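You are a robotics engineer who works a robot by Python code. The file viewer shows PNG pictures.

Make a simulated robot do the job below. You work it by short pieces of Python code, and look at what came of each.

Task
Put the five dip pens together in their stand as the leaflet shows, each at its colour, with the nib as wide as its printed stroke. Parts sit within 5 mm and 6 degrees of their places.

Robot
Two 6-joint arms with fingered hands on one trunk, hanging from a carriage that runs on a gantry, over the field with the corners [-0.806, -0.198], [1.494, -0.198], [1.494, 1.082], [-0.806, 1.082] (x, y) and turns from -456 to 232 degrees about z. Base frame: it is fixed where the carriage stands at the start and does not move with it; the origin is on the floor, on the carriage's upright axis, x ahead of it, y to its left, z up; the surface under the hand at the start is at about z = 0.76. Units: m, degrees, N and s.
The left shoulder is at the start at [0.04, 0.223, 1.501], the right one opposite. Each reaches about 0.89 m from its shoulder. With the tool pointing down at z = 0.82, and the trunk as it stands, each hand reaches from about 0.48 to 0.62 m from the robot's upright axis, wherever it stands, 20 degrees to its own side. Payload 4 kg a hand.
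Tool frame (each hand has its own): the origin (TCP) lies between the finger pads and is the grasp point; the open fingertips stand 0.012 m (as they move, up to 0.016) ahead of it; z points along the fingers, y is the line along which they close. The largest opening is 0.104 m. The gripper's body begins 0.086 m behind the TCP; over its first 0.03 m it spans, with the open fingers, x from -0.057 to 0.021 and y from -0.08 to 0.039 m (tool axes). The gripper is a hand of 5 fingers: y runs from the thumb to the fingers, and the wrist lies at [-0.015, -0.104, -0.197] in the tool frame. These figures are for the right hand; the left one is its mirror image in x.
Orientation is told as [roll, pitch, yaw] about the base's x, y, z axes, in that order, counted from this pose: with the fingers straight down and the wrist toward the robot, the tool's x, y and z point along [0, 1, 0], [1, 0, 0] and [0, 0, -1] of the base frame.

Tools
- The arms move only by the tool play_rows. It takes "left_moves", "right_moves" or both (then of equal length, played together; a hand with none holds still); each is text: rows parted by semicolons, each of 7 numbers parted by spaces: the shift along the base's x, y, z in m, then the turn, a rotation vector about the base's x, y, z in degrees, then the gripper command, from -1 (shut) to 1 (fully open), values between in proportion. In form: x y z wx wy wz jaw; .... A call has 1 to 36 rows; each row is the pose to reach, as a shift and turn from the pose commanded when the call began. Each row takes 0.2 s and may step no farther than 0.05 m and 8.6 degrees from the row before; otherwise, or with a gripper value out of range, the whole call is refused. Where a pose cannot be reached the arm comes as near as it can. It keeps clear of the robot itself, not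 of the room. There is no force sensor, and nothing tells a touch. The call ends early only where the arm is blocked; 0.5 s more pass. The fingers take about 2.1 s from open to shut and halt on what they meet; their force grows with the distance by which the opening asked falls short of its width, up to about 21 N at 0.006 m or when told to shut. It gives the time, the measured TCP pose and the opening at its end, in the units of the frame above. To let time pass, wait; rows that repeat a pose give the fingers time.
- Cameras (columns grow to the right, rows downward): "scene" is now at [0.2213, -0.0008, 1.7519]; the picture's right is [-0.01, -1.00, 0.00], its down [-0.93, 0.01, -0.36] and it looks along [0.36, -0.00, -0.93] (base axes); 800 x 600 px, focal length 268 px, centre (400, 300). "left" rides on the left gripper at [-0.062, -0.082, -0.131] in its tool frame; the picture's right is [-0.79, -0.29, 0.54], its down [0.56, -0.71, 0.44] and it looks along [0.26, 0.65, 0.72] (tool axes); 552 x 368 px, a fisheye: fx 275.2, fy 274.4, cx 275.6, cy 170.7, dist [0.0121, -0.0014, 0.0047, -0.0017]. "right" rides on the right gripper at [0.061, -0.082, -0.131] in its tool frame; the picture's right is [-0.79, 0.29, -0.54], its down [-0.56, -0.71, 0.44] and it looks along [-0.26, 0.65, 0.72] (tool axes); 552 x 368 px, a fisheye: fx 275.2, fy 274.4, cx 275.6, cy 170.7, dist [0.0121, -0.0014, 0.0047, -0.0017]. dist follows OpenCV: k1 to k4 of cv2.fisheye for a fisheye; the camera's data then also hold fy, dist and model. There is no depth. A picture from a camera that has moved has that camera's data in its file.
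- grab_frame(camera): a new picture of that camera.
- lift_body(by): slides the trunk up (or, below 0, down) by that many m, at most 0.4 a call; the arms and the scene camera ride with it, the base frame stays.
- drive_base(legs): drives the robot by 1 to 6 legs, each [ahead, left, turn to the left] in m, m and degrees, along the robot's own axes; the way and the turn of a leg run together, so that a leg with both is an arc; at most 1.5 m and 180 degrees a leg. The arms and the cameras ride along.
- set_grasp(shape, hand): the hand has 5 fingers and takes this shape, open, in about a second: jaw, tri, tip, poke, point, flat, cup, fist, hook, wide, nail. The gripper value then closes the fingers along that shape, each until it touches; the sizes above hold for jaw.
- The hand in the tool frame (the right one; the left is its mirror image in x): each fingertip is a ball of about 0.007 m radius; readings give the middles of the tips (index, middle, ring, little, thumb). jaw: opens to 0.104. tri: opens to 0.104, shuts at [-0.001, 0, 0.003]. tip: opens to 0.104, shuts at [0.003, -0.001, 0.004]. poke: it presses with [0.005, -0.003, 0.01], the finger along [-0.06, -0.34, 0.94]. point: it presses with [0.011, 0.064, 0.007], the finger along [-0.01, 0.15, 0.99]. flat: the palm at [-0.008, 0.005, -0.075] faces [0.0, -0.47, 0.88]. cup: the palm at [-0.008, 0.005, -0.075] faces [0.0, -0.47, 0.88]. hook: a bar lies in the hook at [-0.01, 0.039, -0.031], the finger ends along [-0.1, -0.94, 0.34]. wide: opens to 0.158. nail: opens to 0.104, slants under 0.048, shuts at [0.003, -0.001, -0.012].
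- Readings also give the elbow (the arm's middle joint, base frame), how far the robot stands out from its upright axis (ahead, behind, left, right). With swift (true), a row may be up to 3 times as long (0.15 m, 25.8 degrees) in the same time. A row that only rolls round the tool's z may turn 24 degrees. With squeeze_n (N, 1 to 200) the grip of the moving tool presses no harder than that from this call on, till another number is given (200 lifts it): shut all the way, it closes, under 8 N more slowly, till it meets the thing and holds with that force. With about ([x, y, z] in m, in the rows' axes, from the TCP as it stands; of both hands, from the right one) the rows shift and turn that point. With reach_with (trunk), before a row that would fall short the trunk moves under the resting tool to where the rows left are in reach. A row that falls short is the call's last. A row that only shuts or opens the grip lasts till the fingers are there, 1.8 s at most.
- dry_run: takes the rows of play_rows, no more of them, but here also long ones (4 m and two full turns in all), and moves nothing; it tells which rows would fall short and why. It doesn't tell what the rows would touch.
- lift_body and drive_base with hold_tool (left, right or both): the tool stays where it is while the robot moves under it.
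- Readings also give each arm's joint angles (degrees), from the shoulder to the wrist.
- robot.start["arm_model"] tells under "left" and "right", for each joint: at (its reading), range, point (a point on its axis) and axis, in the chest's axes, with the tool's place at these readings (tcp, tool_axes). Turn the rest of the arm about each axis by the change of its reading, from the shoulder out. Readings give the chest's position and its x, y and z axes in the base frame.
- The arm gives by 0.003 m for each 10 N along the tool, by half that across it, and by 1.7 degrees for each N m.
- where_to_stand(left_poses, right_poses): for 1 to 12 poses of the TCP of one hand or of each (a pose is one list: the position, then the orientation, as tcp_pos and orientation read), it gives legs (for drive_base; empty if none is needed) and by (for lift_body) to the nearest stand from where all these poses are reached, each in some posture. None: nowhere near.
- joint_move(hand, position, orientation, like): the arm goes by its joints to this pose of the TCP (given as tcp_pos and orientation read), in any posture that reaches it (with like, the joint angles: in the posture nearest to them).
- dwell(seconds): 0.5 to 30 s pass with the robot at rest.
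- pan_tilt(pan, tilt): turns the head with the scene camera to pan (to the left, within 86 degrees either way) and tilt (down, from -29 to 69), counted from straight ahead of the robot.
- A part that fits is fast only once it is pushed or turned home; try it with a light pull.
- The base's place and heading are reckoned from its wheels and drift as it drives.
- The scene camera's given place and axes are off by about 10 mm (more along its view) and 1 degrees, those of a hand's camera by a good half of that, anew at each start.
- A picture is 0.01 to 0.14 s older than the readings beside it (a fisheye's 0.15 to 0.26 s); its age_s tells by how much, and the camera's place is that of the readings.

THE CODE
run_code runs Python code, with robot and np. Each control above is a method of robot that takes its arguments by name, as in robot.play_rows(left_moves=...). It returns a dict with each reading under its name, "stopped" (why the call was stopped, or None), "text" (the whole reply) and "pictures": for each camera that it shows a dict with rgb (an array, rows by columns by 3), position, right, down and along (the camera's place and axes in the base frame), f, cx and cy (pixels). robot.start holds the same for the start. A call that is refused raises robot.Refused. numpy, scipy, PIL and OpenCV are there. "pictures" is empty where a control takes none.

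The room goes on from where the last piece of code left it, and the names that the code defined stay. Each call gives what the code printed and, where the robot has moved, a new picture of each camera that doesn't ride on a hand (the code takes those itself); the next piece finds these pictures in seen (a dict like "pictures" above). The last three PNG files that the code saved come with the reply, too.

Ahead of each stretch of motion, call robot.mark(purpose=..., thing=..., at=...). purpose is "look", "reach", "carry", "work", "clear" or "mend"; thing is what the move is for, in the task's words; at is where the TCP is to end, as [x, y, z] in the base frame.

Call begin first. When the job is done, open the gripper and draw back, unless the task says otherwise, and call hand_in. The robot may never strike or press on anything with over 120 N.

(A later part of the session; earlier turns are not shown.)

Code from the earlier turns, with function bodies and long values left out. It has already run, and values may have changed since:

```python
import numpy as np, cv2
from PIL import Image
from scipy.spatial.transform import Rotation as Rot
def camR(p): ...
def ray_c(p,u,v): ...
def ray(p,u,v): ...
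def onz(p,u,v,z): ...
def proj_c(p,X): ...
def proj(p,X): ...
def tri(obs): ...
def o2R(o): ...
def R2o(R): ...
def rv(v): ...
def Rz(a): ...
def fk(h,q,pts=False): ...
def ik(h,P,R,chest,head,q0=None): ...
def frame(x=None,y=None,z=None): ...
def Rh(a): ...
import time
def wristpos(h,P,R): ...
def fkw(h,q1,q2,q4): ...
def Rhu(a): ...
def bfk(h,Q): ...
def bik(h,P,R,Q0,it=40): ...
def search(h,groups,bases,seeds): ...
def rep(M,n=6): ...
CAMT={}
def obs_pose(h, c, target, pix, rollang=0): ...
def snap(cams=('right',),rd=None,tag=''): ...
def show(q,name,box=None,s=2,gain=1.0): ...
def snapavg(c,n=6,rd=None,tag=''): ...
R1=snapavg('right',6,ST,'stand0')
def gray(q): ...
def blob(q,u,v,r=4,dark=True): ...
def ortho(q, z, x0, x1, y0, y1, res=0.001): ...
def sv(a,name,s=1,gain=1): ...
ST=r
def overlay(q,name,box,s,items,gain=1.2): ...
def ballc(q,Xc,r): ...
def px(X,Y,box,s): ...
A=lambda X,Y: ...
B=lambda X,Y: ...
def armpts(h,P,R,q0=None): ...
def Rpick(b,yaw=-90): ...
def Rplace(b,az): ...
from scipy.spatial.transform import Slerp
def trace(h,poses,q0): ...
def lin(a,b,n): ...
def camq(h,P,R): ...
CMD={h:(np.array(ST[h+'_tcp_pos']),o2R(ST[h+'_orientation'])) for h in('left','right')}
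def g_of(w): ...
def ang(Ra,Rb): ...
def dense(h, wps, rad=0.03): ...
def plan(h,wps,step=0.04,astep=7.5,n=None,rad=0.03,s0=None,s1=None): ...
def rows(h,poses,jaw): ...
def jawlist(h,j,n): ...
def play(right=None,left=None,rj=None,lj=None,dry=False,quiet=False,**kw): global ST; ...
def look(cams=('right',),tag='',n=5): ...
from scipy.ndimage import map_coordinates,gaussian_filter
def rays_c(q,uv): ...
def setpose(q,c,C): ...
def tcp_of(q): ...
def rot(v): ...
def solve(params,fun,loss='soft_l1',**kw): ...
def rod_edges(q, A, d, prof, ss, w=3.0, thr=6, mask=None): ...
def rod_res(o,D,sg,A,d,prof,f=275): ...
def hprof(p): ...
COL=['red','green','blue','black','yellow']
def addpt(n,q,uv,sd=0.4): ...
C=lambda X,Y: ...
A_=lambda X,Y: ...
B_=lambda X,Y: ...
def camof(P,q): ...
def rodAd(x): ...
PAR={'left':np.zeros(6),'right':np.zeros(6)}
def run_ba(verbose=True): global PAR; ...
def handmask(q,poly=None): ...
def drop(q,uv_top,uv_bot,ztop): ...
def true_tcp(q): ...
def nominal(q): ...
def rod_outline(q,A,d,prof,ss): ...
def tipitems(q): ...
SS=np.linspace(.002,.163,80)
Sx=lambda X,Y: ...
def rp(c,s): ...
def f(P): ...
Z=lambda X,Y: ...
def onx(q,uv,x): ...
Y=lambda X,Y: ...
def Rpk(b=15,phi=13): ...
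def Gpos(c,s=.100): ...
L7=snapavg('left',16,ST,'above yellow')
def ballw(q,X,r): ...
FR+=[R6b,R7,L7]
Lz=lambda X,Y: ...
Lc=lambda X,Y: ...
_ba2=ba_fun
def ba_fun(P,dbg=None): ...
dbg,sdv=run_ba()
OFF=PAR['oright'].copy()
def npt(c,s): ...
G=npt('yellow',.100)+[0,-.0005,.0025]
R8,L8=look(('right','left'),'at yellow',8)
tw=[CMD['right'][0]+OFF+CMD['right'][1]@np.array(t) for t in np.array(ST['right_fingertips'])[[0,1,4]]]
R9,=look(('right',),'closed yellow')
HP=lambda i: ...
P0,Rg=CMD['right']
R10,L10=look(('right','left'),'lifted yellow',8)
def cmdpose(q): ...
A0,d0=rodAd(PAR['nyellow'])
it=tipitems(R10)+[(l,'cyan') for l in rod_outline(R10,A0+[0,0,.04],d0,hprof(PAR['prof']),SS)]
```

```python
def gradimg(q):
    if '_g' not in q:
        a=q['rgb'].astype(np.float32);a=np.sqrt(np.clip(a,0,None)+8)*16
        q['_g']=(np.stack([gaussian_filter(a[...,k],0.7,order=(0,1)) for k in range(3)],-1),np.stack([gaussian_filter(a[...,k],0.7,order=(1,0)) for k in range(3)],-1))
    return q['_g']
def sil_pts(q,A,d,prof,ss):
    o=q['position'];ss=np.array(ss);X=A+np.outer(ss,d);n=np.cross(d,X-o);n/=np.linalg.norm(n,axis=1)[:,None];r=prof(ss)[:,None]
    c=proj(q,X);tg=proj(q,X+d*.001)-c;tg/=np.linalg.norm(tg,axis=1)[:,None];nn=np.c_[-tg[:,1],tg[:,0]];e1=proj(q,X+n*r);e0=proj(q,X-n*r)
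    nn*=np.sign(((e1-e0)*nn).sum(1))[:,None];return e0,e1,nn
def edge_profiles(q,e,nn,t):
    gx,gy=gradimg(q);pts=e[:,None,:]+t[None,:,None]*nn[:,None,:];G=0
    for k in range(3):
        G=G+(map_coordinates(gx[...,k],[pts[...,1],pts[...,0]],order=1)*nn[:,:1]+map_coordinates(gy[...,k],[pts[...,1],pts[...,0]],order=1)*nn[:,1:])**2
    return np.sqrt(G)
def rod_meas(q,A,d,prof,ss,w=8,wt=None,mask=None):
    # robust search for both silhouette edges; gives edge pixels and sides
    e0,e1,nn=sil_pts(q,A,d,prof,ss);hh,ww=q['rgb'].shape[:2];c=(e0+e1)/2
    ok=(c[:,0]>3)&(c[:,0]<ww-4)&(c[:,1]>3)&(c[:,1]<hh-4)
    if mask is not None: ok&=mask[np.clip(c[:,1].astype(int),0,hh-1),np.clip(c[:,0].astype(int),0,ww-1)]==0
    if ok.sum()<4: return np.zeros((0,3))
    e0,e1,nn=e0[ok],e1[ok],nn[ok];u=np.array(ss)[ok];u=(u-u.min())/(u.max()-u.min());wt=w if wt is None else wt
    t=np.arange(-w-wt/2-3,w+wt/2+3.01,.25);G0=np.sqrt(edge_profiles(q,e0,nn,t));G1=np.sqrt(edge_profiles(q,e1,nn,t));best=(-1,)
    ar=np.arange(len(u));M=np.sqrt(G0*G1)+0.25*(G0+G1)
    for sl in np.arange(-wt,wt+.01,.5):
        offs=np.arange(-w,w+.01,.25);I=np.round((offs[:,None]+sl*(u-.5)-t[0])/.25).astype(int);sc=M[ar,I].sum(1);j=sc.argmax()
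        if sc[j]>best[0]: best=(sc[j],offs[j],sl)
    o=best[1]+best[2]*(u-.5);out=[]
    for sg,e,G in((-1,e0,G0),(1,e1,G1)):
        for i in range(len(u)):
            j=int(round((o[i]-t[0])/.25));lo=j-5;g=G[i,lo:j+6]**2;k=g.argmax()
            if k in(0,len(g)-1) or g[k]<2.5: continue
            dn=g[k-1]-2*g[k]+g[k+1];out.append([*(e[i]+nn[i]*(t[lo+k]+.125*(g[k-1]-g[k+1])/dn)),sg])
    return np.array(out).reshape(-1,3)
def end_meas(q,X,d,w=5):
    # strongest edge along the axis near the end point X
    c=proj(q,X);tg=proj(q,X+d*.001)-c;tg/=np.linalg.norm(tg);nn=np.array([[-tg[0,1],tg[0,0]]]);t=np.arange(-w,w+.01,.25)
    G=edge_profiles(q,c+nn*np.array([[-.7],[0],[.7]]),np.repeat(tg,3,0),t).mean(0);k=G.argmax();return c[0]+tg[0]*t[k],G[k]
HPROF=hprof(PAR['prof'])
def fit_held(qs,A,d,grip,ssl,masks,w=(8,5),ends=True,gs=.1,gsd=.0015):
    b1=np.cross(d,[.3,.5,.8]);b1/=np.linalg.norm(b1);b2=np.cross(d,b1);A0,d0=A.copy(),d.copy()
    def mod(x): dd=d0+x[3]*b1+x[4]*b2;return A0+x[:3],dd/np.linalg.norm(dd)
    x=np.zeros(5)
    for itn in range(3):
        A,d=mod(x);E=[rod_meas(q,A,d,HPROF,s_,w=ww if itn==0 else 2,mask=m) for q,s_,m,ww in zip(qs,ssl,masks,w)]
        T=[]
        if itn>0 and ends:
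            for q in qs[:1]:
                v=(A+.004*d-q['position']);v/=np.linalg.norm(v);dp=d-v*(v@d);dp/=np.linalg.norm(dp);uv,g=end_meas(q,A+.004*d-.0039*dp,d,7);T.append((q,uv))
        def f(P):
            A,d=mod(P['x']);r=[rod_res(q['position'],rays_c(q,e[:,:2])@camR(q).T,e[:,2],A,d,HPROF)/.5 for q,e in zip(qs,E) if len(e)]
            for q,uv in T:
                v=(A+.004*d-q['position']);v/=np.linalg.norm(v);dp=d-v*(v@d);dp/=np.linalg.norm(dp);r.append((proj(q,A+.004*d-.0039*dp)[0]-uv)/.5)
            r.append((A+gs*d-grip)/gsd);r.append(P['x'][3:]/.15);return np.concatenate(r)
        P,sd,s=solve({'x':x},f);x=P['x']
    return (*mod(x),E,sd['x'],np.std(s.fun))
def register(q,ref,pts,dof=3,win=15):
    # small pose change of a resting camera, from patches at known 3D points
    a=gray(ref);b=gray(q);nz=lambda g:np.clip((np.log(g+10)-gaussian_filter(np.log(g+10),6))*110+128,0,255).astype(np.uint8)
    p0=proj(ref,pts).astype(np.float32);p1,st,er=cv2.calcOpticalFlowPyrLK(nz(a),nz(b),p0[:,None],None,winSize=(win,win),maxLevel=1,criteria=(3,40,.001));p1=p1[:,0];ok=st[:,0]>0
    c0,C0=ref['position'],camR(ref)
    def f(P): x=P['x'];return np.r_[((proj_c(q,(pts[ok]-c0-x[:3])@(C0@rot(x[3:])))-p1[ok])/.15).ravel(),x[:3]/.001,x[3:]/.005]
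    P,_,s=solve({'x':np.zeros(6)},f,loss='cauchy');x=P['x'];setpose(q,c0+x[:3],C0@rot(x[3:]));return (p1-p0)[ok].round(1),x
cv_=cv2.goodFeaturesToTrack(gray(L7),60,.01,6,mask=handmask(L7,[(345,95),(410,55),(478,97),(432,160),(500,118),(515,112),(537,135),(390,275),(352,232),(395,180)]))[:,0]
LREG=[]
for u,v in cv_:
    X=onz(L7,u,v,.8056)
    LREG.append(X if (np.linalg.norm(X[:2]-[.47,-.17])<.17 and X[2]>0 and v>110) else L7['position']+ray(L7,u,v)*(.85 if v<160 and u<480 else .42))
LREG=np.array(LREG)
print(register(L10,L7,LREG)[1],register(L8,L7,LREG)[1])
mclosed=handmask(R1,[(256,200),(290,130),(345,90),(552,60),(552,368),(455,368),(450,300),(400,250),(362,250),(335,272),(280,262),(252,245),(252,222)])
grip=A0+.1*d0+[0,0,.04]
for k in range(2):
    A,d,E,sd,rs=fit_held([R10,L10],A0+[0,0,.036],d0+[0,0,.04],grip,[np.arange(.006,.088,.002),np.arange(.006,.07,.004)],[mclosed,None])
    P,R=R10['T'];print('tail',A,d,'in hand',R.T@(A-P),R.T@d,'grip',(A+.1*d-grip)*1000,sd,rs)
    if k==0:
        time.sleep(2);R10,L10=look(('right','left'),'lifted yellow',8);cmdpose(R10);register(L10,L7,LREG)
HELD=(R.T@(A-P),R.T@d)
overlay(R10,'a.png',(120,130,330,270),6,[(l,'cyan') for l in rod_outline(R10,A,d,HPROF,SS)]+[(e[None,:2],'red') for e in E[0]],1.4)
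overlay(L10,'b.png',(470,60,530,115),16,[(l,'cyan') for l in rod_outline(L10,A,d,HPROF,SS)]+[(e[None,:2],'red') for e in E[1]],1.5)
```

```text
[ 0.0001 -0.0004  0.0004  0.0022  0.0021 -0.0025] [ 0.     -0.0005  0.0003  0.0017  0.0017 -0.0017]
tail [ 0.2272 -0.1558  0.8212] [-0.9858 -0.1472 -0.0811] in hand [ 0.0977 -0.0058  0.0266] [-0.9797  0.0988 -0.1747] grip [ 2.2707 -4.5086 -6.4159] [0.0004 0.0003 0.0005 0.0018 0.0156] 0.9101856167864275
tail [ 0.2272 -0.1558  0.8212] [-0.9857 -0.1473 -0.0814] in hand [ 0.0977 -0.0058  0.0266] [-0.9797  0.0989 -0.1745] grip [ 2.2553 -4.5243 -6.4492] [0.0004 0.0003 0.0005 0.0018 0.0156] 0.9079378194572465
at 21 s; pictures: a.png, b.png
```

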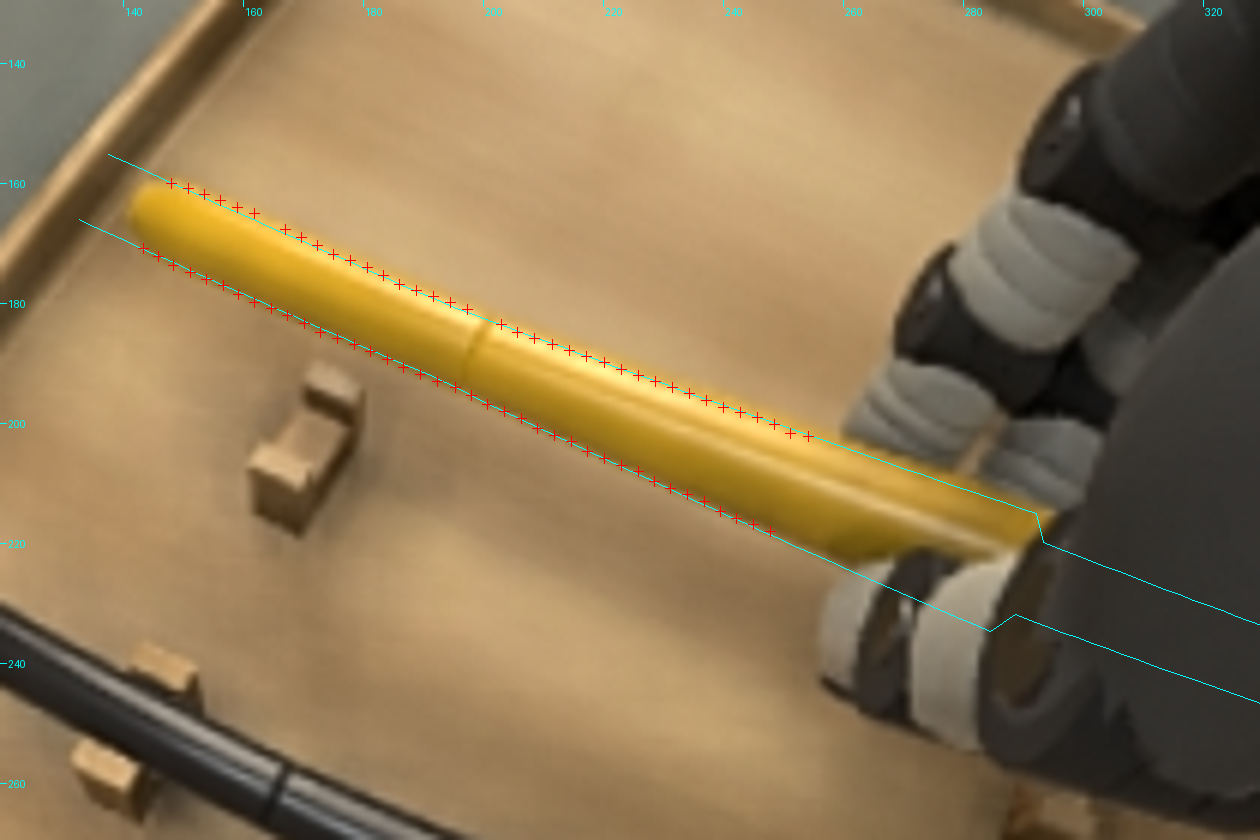

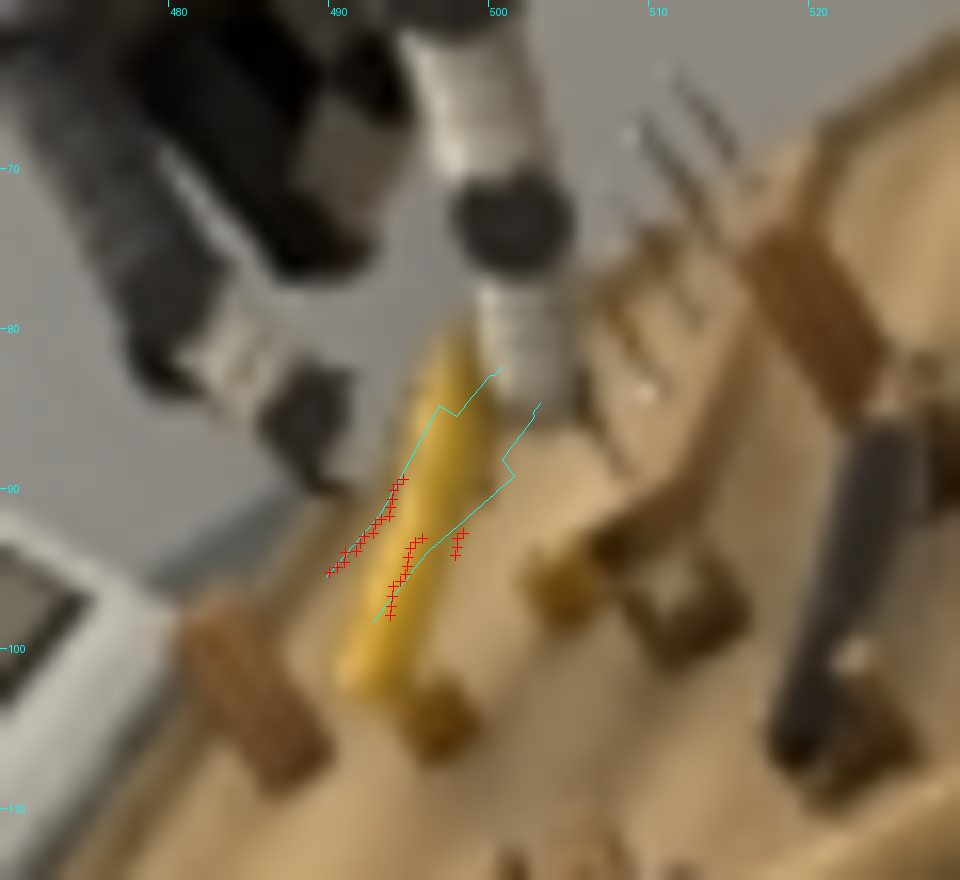

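```python
Xt,e=tri([(R10,*px(165,213,(120,130),6)),(L10,*px(378,668,(470,60),16))]);print(Xt,e)
d=grip-Xt;d/=np.linalg.norm(d);A=Xt-.004*d
A,d,E,sd,rs=fit_held([R10],A,d,grip,[np.arange(.006,.088,.002)],[mclosed],w=(4,),gsd=.0007)
P,R=R10['T'];print('tail',A,d,'in hand',R.T@(A-P),R.T@d,'grip',(A+.1*d-grip)*1000,sd,rs)
HELD=(R.T@(A-P),R.T@d)
overlay(L10,'b.png',(470,60,530,115),16,[(l,'cyan') for l in rod_outline(L10,A,d,HPROF,SS)],1.5)
def upright(held,az):
    # tool orientation that stands the held part upright, tool z toward azimuth az
    up=held[1];z=np.array([0,0,1.]);zh=z-up*(z@up);zh/=np.linalg.norm(zh)
    Bt=np.column_stack([zh,np.cross(up,zh),up]);a=np.radians(az);hz=np.array([np.cos(a),np.sin(a),0]);Bw=np.column_stack([hz,np.cross([0,0,1],hz),[0,0,1]])
    return Bw@Bt.T
def carry_holder(i,az,held,gap=.012):
    P0,R0_=CMD['right'];Re=upright(held,az);Pe=HP(i)+[0,0,gap]-Re@held[0]-OFF
    sl=Slerp([0,1],Rot.from_matrix([R0_,Re]))
    w1=P0+(Pe-P0)*.12;w1[2]=.87;w2=P0+(Pe-P0)*.5;w2[2]=Pe[2]+.015;w3=P0+(Pe-P0)*.92;w3[2]=Pe[2]+.02
    return plan('right',[(w1,sl(.1).as_matrix()),(w2,sl(.5).as_matrix()),(w3,sl(.95).as_matrix()),(Pe,Re)],rad=.05)
ps=carry_holder(2,-85,HELD);T=trace('right',ps,ST['right_joint angles'])
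for (P,R),t in zip(ps,T): print(P.round(3),'tail',(P+R@HELD[0]).round(3),'cam',(P+R@CAMT['right'][0]).round(3),t.round(0))
d_=play(ps,dry=True)
```

```text
[ 0.22   -0.1614  0.8119] [array([-0.4,  1.7]), array([-0.6, -0. ])]
tail [ 0.2232 -0.1518  0.8289] [-0.9835 -0.1536 -0.0958] in hand [ 0.096  -0.01    0.0182] [-0.9815  0.1052 -0.1601] grip [-1.5204 -1.1152 -0.1651] [0.0011 0.0012 0.0022 0.0018 0.0279] 0.6328312615627856
[ 0.137 -0.168  0.833] tail [ 0.233 -0.15   0.837] cam [ 0.158 -0.071  0.98 ] [-24.  39. 105.  15. -41.  54.   0.  39.   8.  -1.]
[ 0.154 -0.169  0.854] tail [ 0.25  -0.147  0.852] cam [ 0.178 -0.062  0.993] [-23.  37. 109.  10. -45.  51.   0.  35.   8.  -1.]
[ 0.175 -0.17   0.873] tail [ 0.269 -0.142  0.862] cam [ 0.201 -0.051  1.001] [-21.  33. 112.   4. -48.  45.   0.  32.   8.  -1.]
[ 0.194 -0.172  0.883] tail [ 0.285 -0.139  0.864] cam [ 0.22  -0.04   0.999] [-19.  27. 113.  -1. -48.  37.   0.  31.   9.  -1.]
[ 0.213 -0.173  0.892] tail [ 0.3   -0.136  0.864] cam [ 0.237 -0.031  0.995] [-17.  22. 114.  -6. -48.  29.   0.  30.   9.  -1.]
[ 0.232 -0.174  0.901] tail [ 0.314 -0.135  0.865] cam [ 0.253 -0.023  0.991] [-15.  17. 114. -10. -46.  20.   0.  30.   8.  -1.]
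[ 0.25  -0.175  0.91 ] tail [ 0.327 -0.134  0.865] cam [ 0.267 -0.016  0.986] [-14.  12. 114. -14. -44.  12.   0.  30.   8.  -1.]
[ 0.269 -0.177  0.919] tail [ 0.34  -0.135  0.866] cam [ 0.279 -0.011  0.98 ] [-13.   8. 113. -17. -40.   4.   0.  31.   7.  -1.]
[ 0.288 -0.178  0.927] tail [ 0.352 -0.136  0.866] cam [ 0.291 -0.007  0.974] [-12.   4. 113. -19. -37.  -5.   0.  27.   7.  -1.]
[ 0.306 -0.179  0.931] tail [ 0.364 -0.139  0.862] cam [ 0.301 -0.005  0.964] [-11.   0. 111. -20. -32. -13.   0.  23.   6.  -1.]
[ 0.325 -0.18   0.932] tail [ 0.375 -0.143  0.856] cam [ 0.31  -0.005  0.951] [-10.  -3. 109. -21. -27. -21.   0.  20.   5.  -1.]
[ 0.343 -0.181  0.932] tail [ 0.386 -0.147  0.851] cam [ 0.318 -0.006  0.938] [-10.  -5. 107. -20. -22. -30.   0.  18.   4.  -1.]
[ 0.361 -0.183  0.933] tail [ 0.397 -0.153  0.846] cam [ 0.325 -0.009  0.927] [ -9.  -7. 105. -17. -18. -42.   0.  16.   3.  -1.]
[ 0.38  -0.184  0.934] tail [ 0.407 -0.16   0.843] cam [ 0.331 -0.014  0.916] [ -8.  -9. 104. -10. -15. -56.   0.  14.   3.  -1.]
[ 0.398 -0.185  0.934] tail [ 0.418 -0.167  0.84 ] cam [ 0.337 -0.021  0.906] [ -7. -10. 103.   1. -14. -74.   0.  13.   4.  -1.]
[ 0.417 -0.186  0.935] tail [ 0.429 -0.175  0.838] cam [ 0.343 -0.029  0.898] [ -6. -11. 103.  13. -14. -93.   0.  12.   4.  -1.]
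[ 0.436 -0.188  0.931] tail [ 0.442 -0.183  0.833] cam [ 0.351 -0.038  0.887] [  -5.  -10.  102.   25.  -14. -110.    0.   13.    4.   -1.]
[ 0.452 -0.189  0.922] tail [ 0.454 -0.189  0.824] cam [ 0.359 -0.045  0.875] [  -3.  -10.  100.   35.  -14. -122.    0.   13.    3.   -1.]
[ 0.461 -0.189  0.916] tail [ 0.461 -0.192  0.818] cam [ 0.365 -0.048  0.867] [  -3.  -10.   98.   40.  -14. -129.    0.   13.    3.   -1.]
every row is in reach
right fingertips at the last pose, as now bent (base frame): [[0.471, -0.192, 0.91], [0.469, -0.195, 0.925], [0.447, -0.131, 0.952], [0.443, -0.129, 0.968], [0.449, -0.192, 0.914]]
at 21 s; pictures: scene, b.png
```

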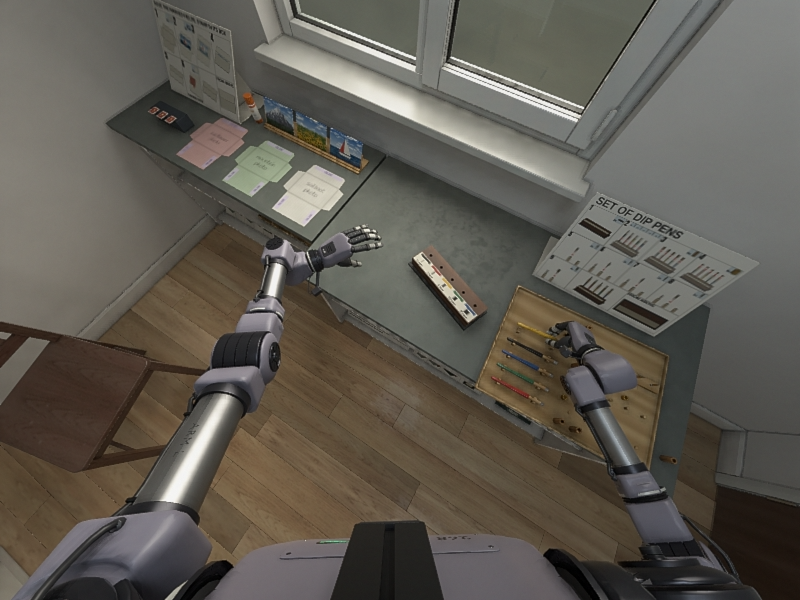

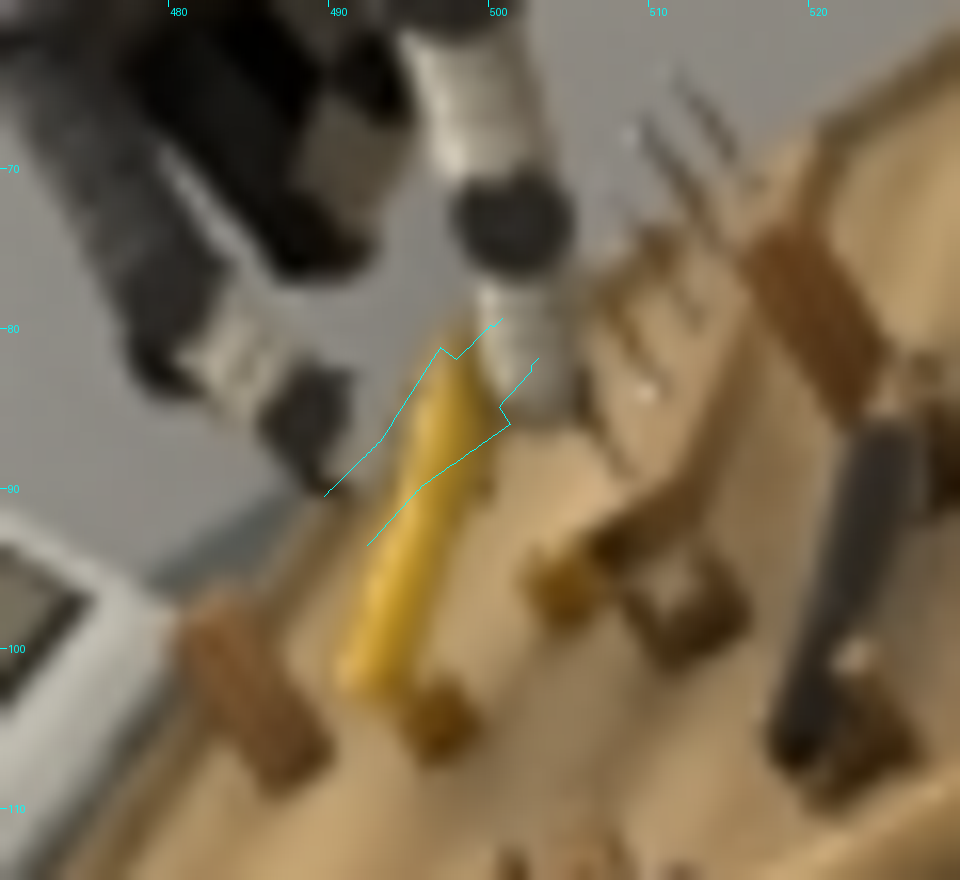

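```python
def fit_held(qs,A,d,grip,ssl,masks,w=(8,5),pts=(),gs=.1,gsd=.0015,ends=True):
    b1=np.cross(d,[.3,.5,.8]);b1/=np.linalg.norm(b1);b2=np.cross(d,b1);A0,d0=A.copy(),d.copy()
    def mod(x): dd=d0+x[3]*b1+x[4]*b2;return A0+x[:3],dd/np.linalg.norm(dd)
    def tipX(q,A,d):
        v=(A+.004*d-q['position']);v/=np.linalg.norm(v);dp=d-v*(v@d);dp/=np.linalg.norm(dp);return A+.004*d-.0039*dp
    x=np.zeros(5)
    for itn in range(3):
        A,d=mod(x);E=[rod_meas(q,A,d,HPROF,s_,w=ww if itn==0 else 2,mask=m) for q,s_,m,ww in zip(qs,ssl,masks,w)]
        T=[(qs[0],end_meas(qs[0],tipX(qs[0],A,d),d,6)[0])] if itn>0 and ends else []
        def f(P):
            A,d=mod(P['x']);r=[rod_res(q['position'],rays_c(q,e[:,:2])@camR(q).T,e[:,2],A,d,HPROF)/.5 for q,e in zip(qs,E) if len(e)]
            r+=[(proj(q,tipX(q,A,d))[0]-uv)/.5 for q,uv in T]+[(proj(q,A+s_*d)[0]-uv)/.3 for q,s_,uv in pts]
            if grip is not None: r.append((A+gs*d-grip)/gsd)
            r.append(P['x'][3:]/.15);r.append(P['x'][:3]/.01);return np.concatenate(r)
        P,sd,s=solve({'x':x},f);x=P['x']
    return (*mod(x),E,sd['x'],np.std(s.fun))
d=grip-Xt;d/=np.linalg.norm(d);A=Xt-.004*d
A,d,E,sd,rs=fit_held([R10],A,d,grip,[np.arange(.006,.088,.002)],[mclosed],w=(4,),pts=[(L10,.004,px(378,668,(470,60),16))],gsd=.001)
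P,R=R10['T'];print('tail',A,d,'in hand',R.T@(A-P),R.T@d,'grip',(A+.1*d-grip)*1000,sd,rs)
HELD=(R.T@(A-P),R.T@d)
ps=carry_holder(2,-85,HELD);T=trace('right',ps,ST['right_joint angles']);print(T[:,7].min(),T[:,8].min(),T[-1].round(0),min((P+R@HELD[0])[2] for P,R in ps[4:]))
robot.mark(purpose="carry",thing="yellow pen holder",at=list(ps[-1][0]))
play(ps)
R11,L11=look(('right','left'),'over h3',8);cmdpose(R11);register(L11,L7,LREG)
def held_w(q): P,R=q['T'];return P+R@HELD[0],R@HELD[1]
def circ(q,X,r): t=np.linspace(0,2*np.pi,30);return proj(q,X+r*np.c_[np.cos(t),np.sin(t),0*t])
A,d=held_w(R11)
for q,nm,bx,s in((R11,'a.png',(40,70,330,300),4.5),(L11,'b.png',(350,30,520,220),6)):
    overlay(q,nm,bx,s,[(l,'cyan') for l in rod_outline(q,A,d,HPROF,SS)]+[(circ(q,HP(i),.0045),'lime') for i in range(5)],1.4)
```

```text
tail [ 0.2291 -0.1593  0.8149] [-0.9962 -0.0789  0.0364] in hand [ 0.0977 -0.0022  0.0332] [-0.9565  0.0302 -0.2903] grip [ 3.0806 -1.1914 -0.9656] [0.0007 0.0006 0.001  0.0018 0.0163] 1.1696651339161457
10.971775689474951 5.487541123764932 [  -1.  -12.  100.   18.  -24. -109.    0.   11.    5.   -1.] 0.8175192112313107
!! None ["right hand out of reach, approached as far as the arm can: row 17 (row 17: the arm would meet the robot's body; short by 0.017 m and 4.0 degrees)"]
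right n 18 t 24.9 pos [0.4371, -0.1875, 0.9353] err mm [-22.9   1.   14.6] deg [ 3.65 -3.01 -3.57] w 0.0083 q [-2.9, -11.6, 0.0, 104.4, 12.3, -26.5, -97.8] chest [0.3139, 0.4163, 1.3411]
at 25 s; pictures: scene, a.png, b.png
```

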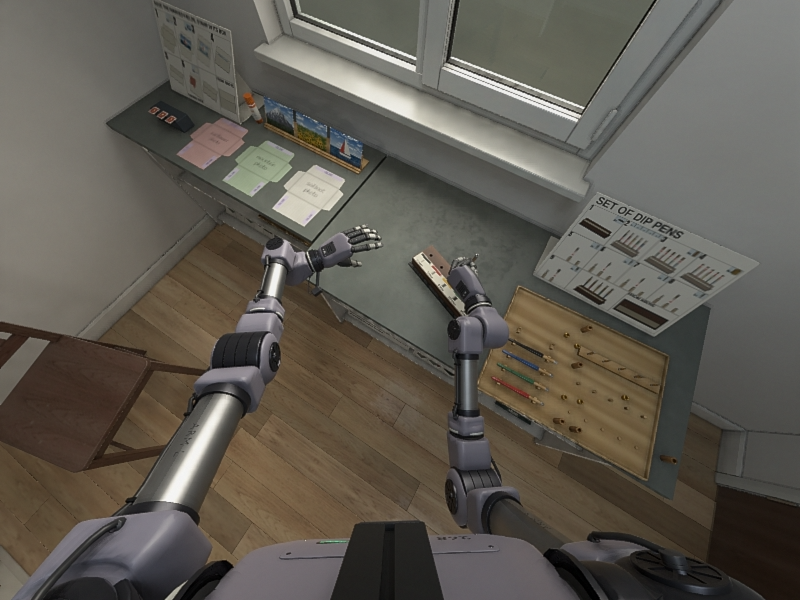

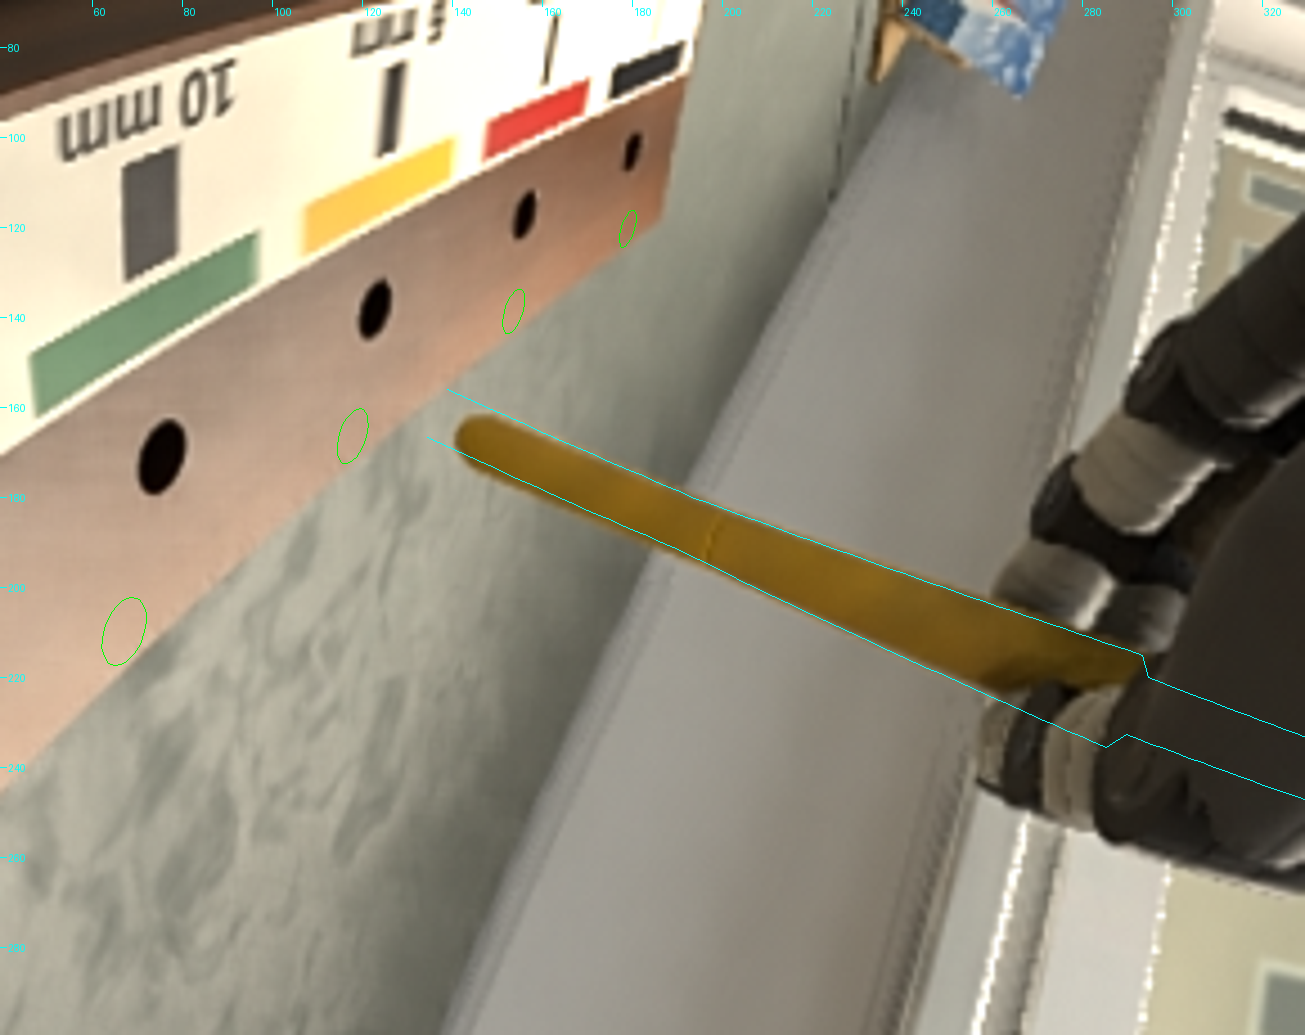

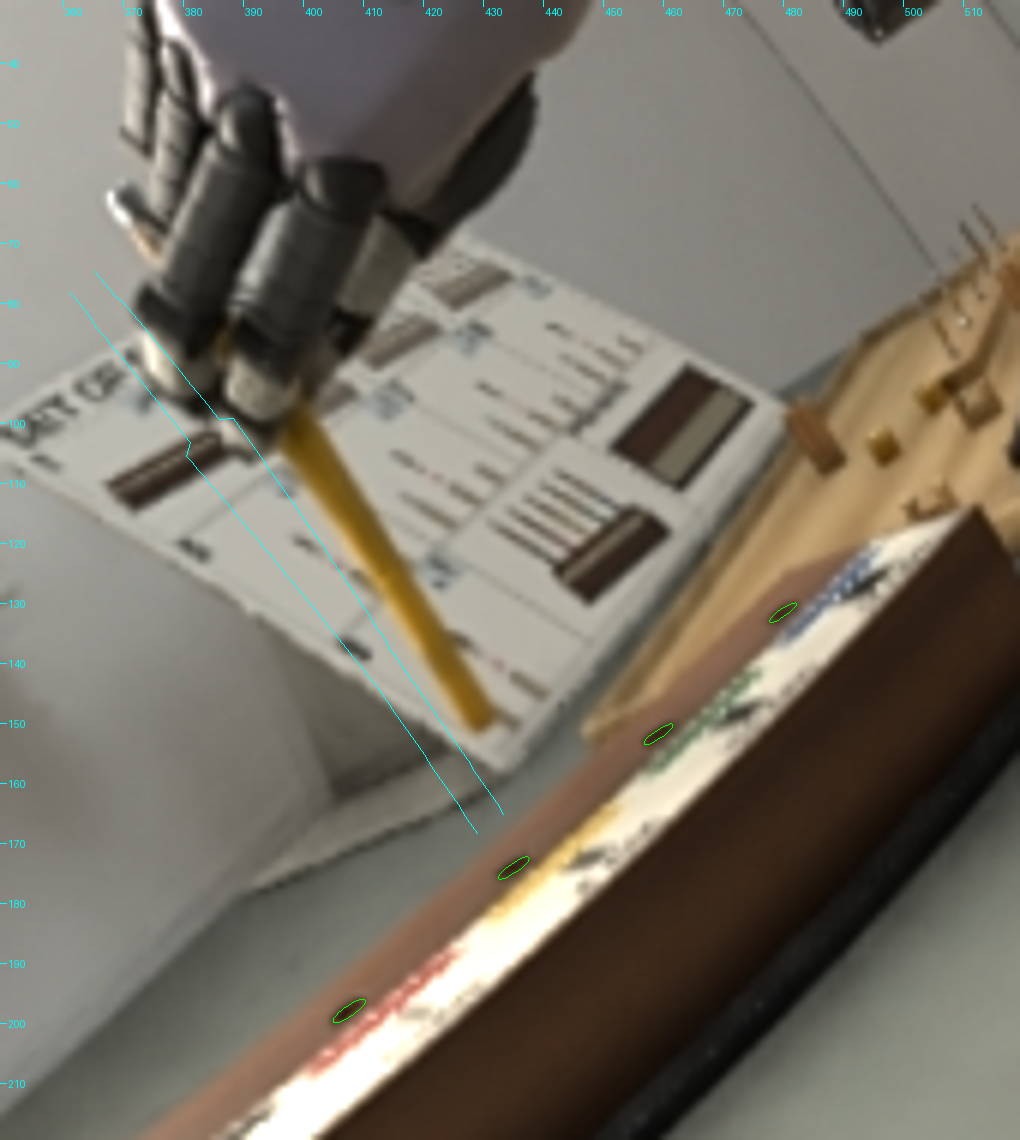

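```python
def ell_center(q,X,r=.0045,w=6):
    # centre of a dark hole lying flat near X, by fitting its rim
    X=X.copy();t=np.linspace(0,2*np.pi,32,endpoint=False);g=gray(q);c=proj(q,X)[0]
    rp_=np.linalg.norm(circ(q,X,r)-c,axis=1).max();R_=int(rp_+w);u0,v0=int(c[0]),int(c[1])
    if not(R_<u0<g.shape[1]-R_-1 and R_<v0<g.shape[0]-R_-1): return None
    W=gaussian_filter(g,.8)[v0-R_:v0+R_+1,u0-R_:u0+R_+1];j=np.unravel_index(W.argmin(),W.shape);lo=W.min();bg=np.median(W)
    W0=g[v0-R_:v0+R_+1,u0-R_:u0+R_+1];lab=cv2.connectedComponents((W<lo+.5*(bg-lo)).astype(np.uint8))[1];m=cv2.dilate((lab==lab[j]).astype(np.uint8),np.ones((3,3),np.uint8))
    ring=cv2.dilate(m,np.ones((3,3),np.uint8))-m;bg=np.median(W0[ring>0]);wt=np.clip((bg-W0)/(bg-lo),0,1)*m;yy,xx=np.mgrid[v0-R_:v0+R_+1,u0-R_:u0+R_+1]
    return np.array([(wt*xx).sum(),(wt*yy).sum()])/wt.sum(),wt.sum()
R11.pop('cmd');nominal(R11)
for i in range(5):
    o=ell_center(R11,HP(i));
    if o is not None:
        print(i,o[0]-proj(R11,HP(i))[0],'r',.0045*np.sqrt(o[1]/abs(cv2.contourArea(circ(R11,HP(i),.0045).astype(np.float32)))));addpt('hole%d'%i,R11,o[0],.2)
FR.append(R11);dbg,sdv=run_ba()
print([HP(i) for i in range(5)],PAR['nblack'],PAR['f%d'%R11['id']]);register(L11,L7,LREG)
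P,R=true_tcp(R11);R11['T']=(P,R);A,d=held_w(R11);A=A+.004*d
A,d,E,sd,rs=fit_held([R11,L11],A,d,None,[np.arange(.006,.088,.002),np.arange(.006,.08,.003)],[mclosed,None],w=(5,5))
HELD=(R.T@(A-P),R.T@d);print(A,d,HELD,sd,rs,np.degrees(np.arctan2(-HELD[1][2],-HELD[1][0])))
for q,nm,bx,s,e in((R11,'a.png',(40,70,330,300),4.5,E[0]),(L11,'b.png',(350,50,490,190),8,E[1])):
    overlay(q,nm,bx,s,[(l,'cyan') for l in rod_outline(q,A,d,HPROF,SS)]+[(circ(q,HP(i),.0045),'lime') for i in range(5)]+[(x[None,:2],'red') for x in e],1.4)
OFF=PAR['oright'].copy();CMD['right']=(P-OFF,R)
for az in (-80,-75,-70):
    Re=upright(HELD,az);Pe=HP(2)+[0,0,.008]-Re@HELD[0]-OFF;ps=plan('right',[(Pe,Re),(Pe-[0,0,.05],Re)]);print(az,trace('right',ps,ST['right_joint angles'])[[1,-1]].round(0));play(ps,dry=True)
```

```text
0 [ 3.9474 -1.8549] r 0.0050450843
1 [ 4.3598 -1.7697] r 0.00494671
2 [ 5.0076 -1.8595] r 0.0050414745
3 [ 5.4687 -1.9626] r 0.0052138097
right [ 0.4 -8.4 -9.6] [-0.37  0.1   0.39] sd [0.7 0.8 0.8] [0.13 0.15 0.13]
left [ 1.4 -2.1 -6.1] [-0.76  0.09 -0.45] sd [2.  2.1 2.3] [0.29 0.26 0.14]
[array([ 0.5645, -0.232 ,  0.8068]), array([ 0.513 , -0.2109,  0.8068]), array([ 0.4615, -0.1898,  0.8068]), array([ 0.41  , -0.1687,  0.8068]), array([ 0.3584, -0.1475,  0.8068])] [ 0.2249 -0.1139  0.7806 -0.0507  0.0044] [-0.0006 -0.0005 -0.0016 -0.0003 -0.     -0.0014]
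[ 0.443  -0.1883  0.8347] [-0.0735  0.012   0.9972] (array([ 0.0928, -0.002 ,  0.0349]), array([-0.9327,  0.0122, -0.3603])) [0.0002 0.0002 0.0004 0.0048 0.0029] 0.7269069119308383 21.11850908351479
-80 [[  -1.   -9.  102.   21.  -30. -107.    0.   14.    6.   -1.]
 [   1.   -7.   93.   33.  -25. -117.    0.   16.    5.   -1.]]
every row is in reach
right fingertips at the last pose, as now bent (base frame): [[0.472, -0.189, 0.859], [0.471, -0.195, 0.874], [0.449, -0.14, 0.915], [0.446, -0.142, 0.931], [0.45, -0.193, 0.865]]
-75 [[  -2.   -8.  104.   22.  -30. -106.    0.   15.    6.   -1.]
 [   1.   -3.   93.   42.  -29. -124.    0.   20.    5.   -1.]]
every row is in reach
right fingertips at the last pose, as now bent (base frame): [[0.472, -0.188, 0.859], [0.471, -0.194, 0.874], [0.444, -0.142, 0.915], [0.442, -0.143, 0.931], [0.451, -0.194, 0.865]]
-70 [[  -2.   -7.  104.   25.  -31. -108.    0.   16.    7.   -1.]
 [   2.    0.   93.   50.  -33. -129.    0.   23.    5.   -1.]]
every row is in reach
right fingertips at the last pose, as now bent (base frame): [[0.472, -0.187, 0.859], [0.472, -0.193, 0.874], [0.44, -0.143, 0.915], [0.438, -0.145, 0.931], [0.451, -0.195, 0.865]]
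at 25 s; pictures: scene, a.png, b.png
```

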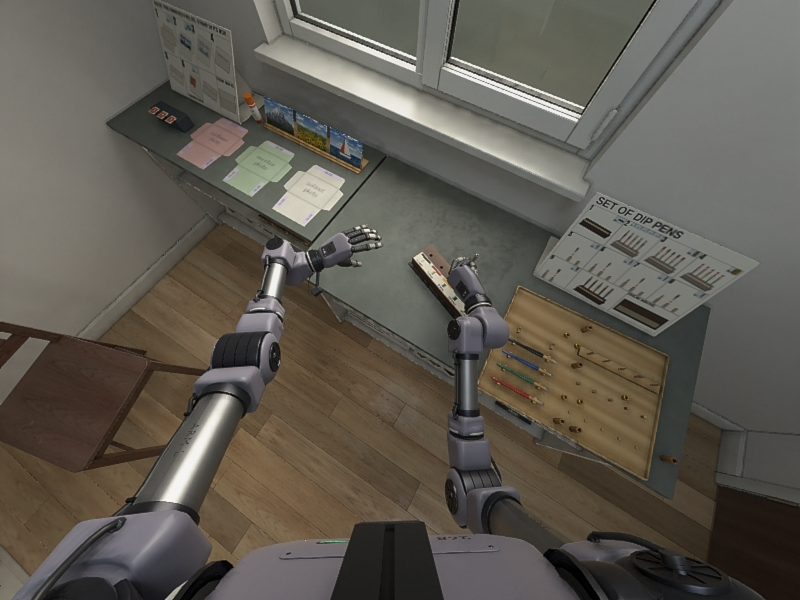

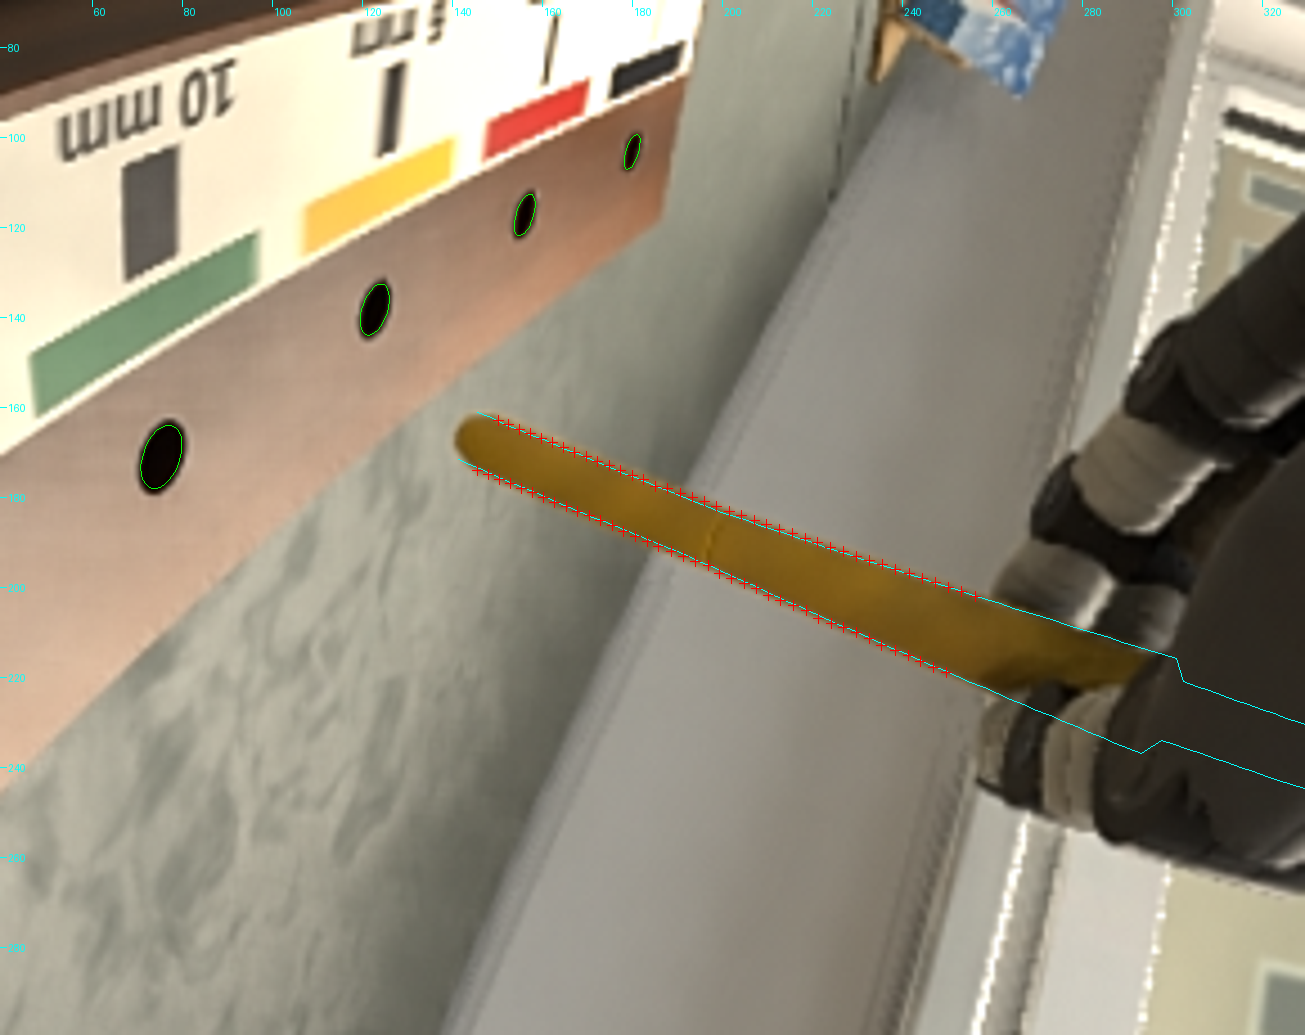

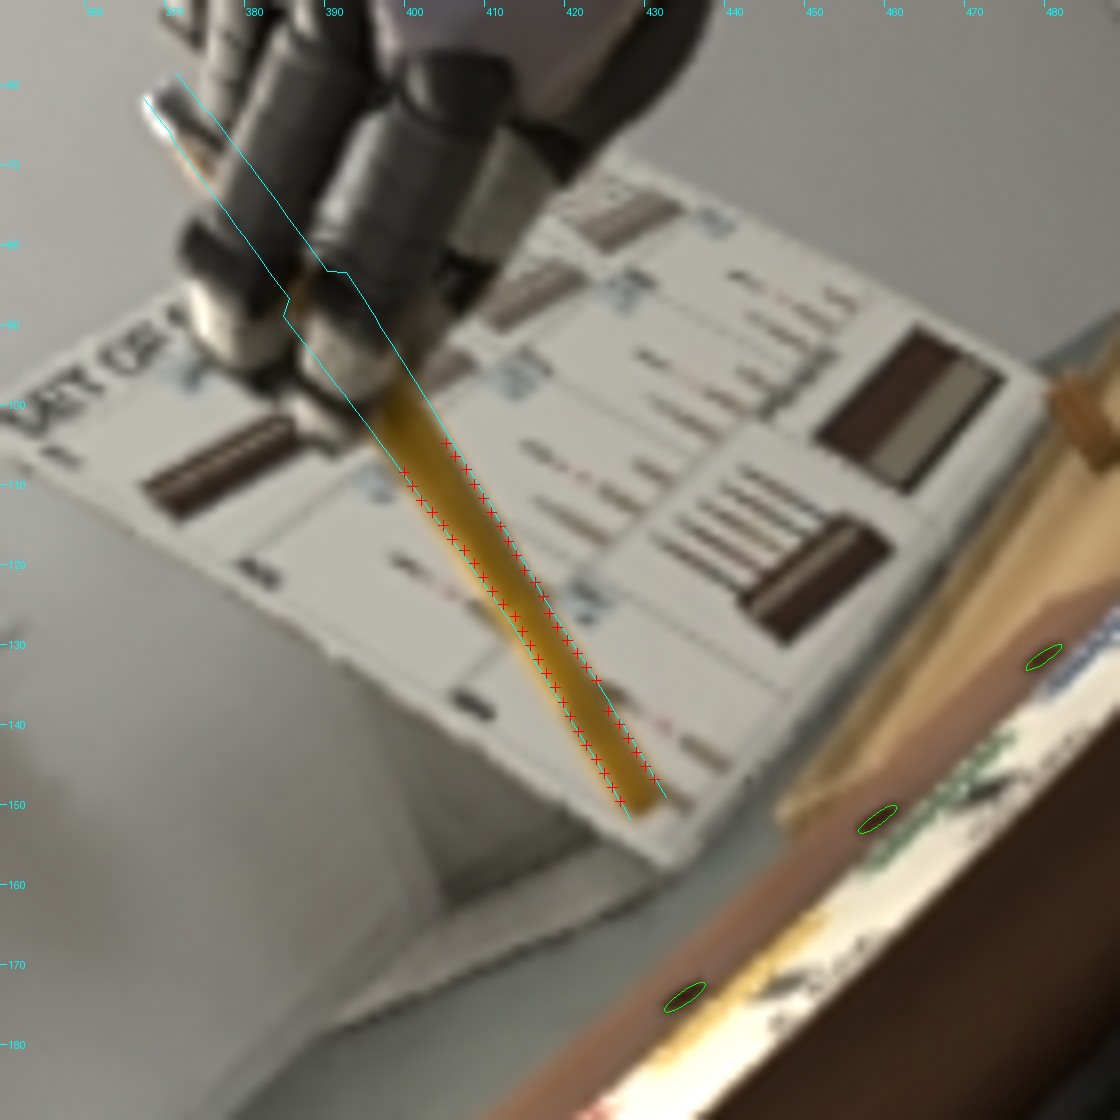

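```python
def safe_play(ps,**kw):
    d=robot.dry_run(right_moves=rows('right',ps,jawlist('right',kw.get('rj'),len(ps))))
    if 'every row is in reach' not in d['text']: print('DRY',d['text']);raise RuntimeError('not in reach')
    return play(ps,**kw)
def locate(q,holes,sdp=.0008,sdr=.002,verbose=False):
    # right camera's pose from the commanded pose and the holes in view
    cmdpose(q);P0,R0_=q['T'];obs=[]
    for i in holes:
        o=ell_center(q,HP(i))
        if o is not None:
            a=abs(cv2.contourArea(circ(q,HP(i),.005).astype(np.float32)))
            if .7<o[1]/a<1.35: obs.append((HP(i),o[0]))
    h=q['cam']
    def cam(x): R=rot(x[3:])@R0_;return P0+x[:3]+R@CAMT[h][0],R@CAMT[h][1]
    def f(P):
        x=P['x'];c,C_=cam(x);return np.concatenate([(proj_c(q,(X-c)@C_)[0]-uv)/.2 for X,uv in obs]+[x[:3]/sdp,x[3:]/sdr])
    P,sd,s=solve({'x':np.zeros(6)},f);x=P['x'];setpose(q,*cam(x));q['T']=true_tcp(q);print('  locate n',len(obs),(x[:3]*1000).round(1),np.degrees(x[3:]).round(2),'res',np.abs(s.fun[:-6]).max().round(1) if obs else None)
def check_holder(i,holes,smin=.006,pic=True,ends=True):
    global HELD,RQ,LQ
    RQ,LQ=look(('right','left'),'holder',8);locate(RQ,holes);register(LQ,L7,LREG)
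    A,d=held_w(RQ)
    A,d,E,sd,rs=fit_held([RQ,LQ],A,d,None,[np.arange(smin,.088,.002),np.arange(smin,.08,.003)],[mclosed,None],w=(5,3),ends=ends)
    P,R=RQ['T'];new=(R.T@(A-P),R.T@d);print('  held change mm',((new[0]-HELD[0])*1000).round(1),'dir',np.degrees(new[1]-HELD[1]).round(1),'fit',round(rs,2));HELD=new
    at=A+d*(HP(i)[2]-A[2])/d[2];print('  tail-hole mm',((A-HP(i))*1000).round(1),'axis at rim',((at-HP(i))*1000).round(1),'lean deg',np.degrees(d[:2]).round(1))
    if pic:
        ims=[]
        for q,hw,s,e in((RQ,(85,60),4.2,E[0]),(LQ,(45,45),5.6,E[1])):
            c=proj(q,HP(i)+[0,0,.035])[0];bx=(int(c[0]-hw[0]),int(c[1]-hw[1]),int(c[0]-hw[0])+2*hw[0],int(c[1]-hw[1])+2*hw[1])
            ims.append(overlay(q,None,bx,s*1.15,[(l,'cyan') for l in rod_outline(q,A,d,HPROF,SS)]+[(circ(q,HP(i),.005),'lime')],1.4))
        side(ims,'a.png')
    return A,d
def side(ims,name):
    o=Image.new('RGB',(sum(i.width for i in ims),max(i.height for i in ims)));x=0
    for i in ims:o.paste(i,(x,0));x+=i.width
    o.save(name)
Re=upright(HELD,-76);Pe=HP(2)+[0,0,.006]-Re@HELD[0]-OFF
safe_play(plan('right',[(Pe+[0,0,.008],Re),(Pe,Re)],step=.02,rad=.01))
A,d=check_holder(2,[0,1,2,3,4])
```

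```text
right n 5 t 26.2 pos [0.4622, -0.1886, 0.9128] err mm [-0.8  2.5  1.1] deg [-0.02 -0.   -0.03] w 0.0084 q [0.2, -5.4, 0.0, 101.9, 31.8, -35.4, -114.5] chest [0.314, 0.4164, 1.3411]
  locate n 4 [-1.8 -1.4  3.4] [-0.05  0.02  0.07] res 0.6
  held change mm [-1.3 -0.1 -0.4] dir [ 0.2 -0.3 -0.5] fit 0.68
  tail-hole mm [-2.  -1.6 10.7] axis at rim [-1.9 -1.7  0. ] lean deg [-0.4  0.6]
at 26 s; pictures: scene, a.png
```

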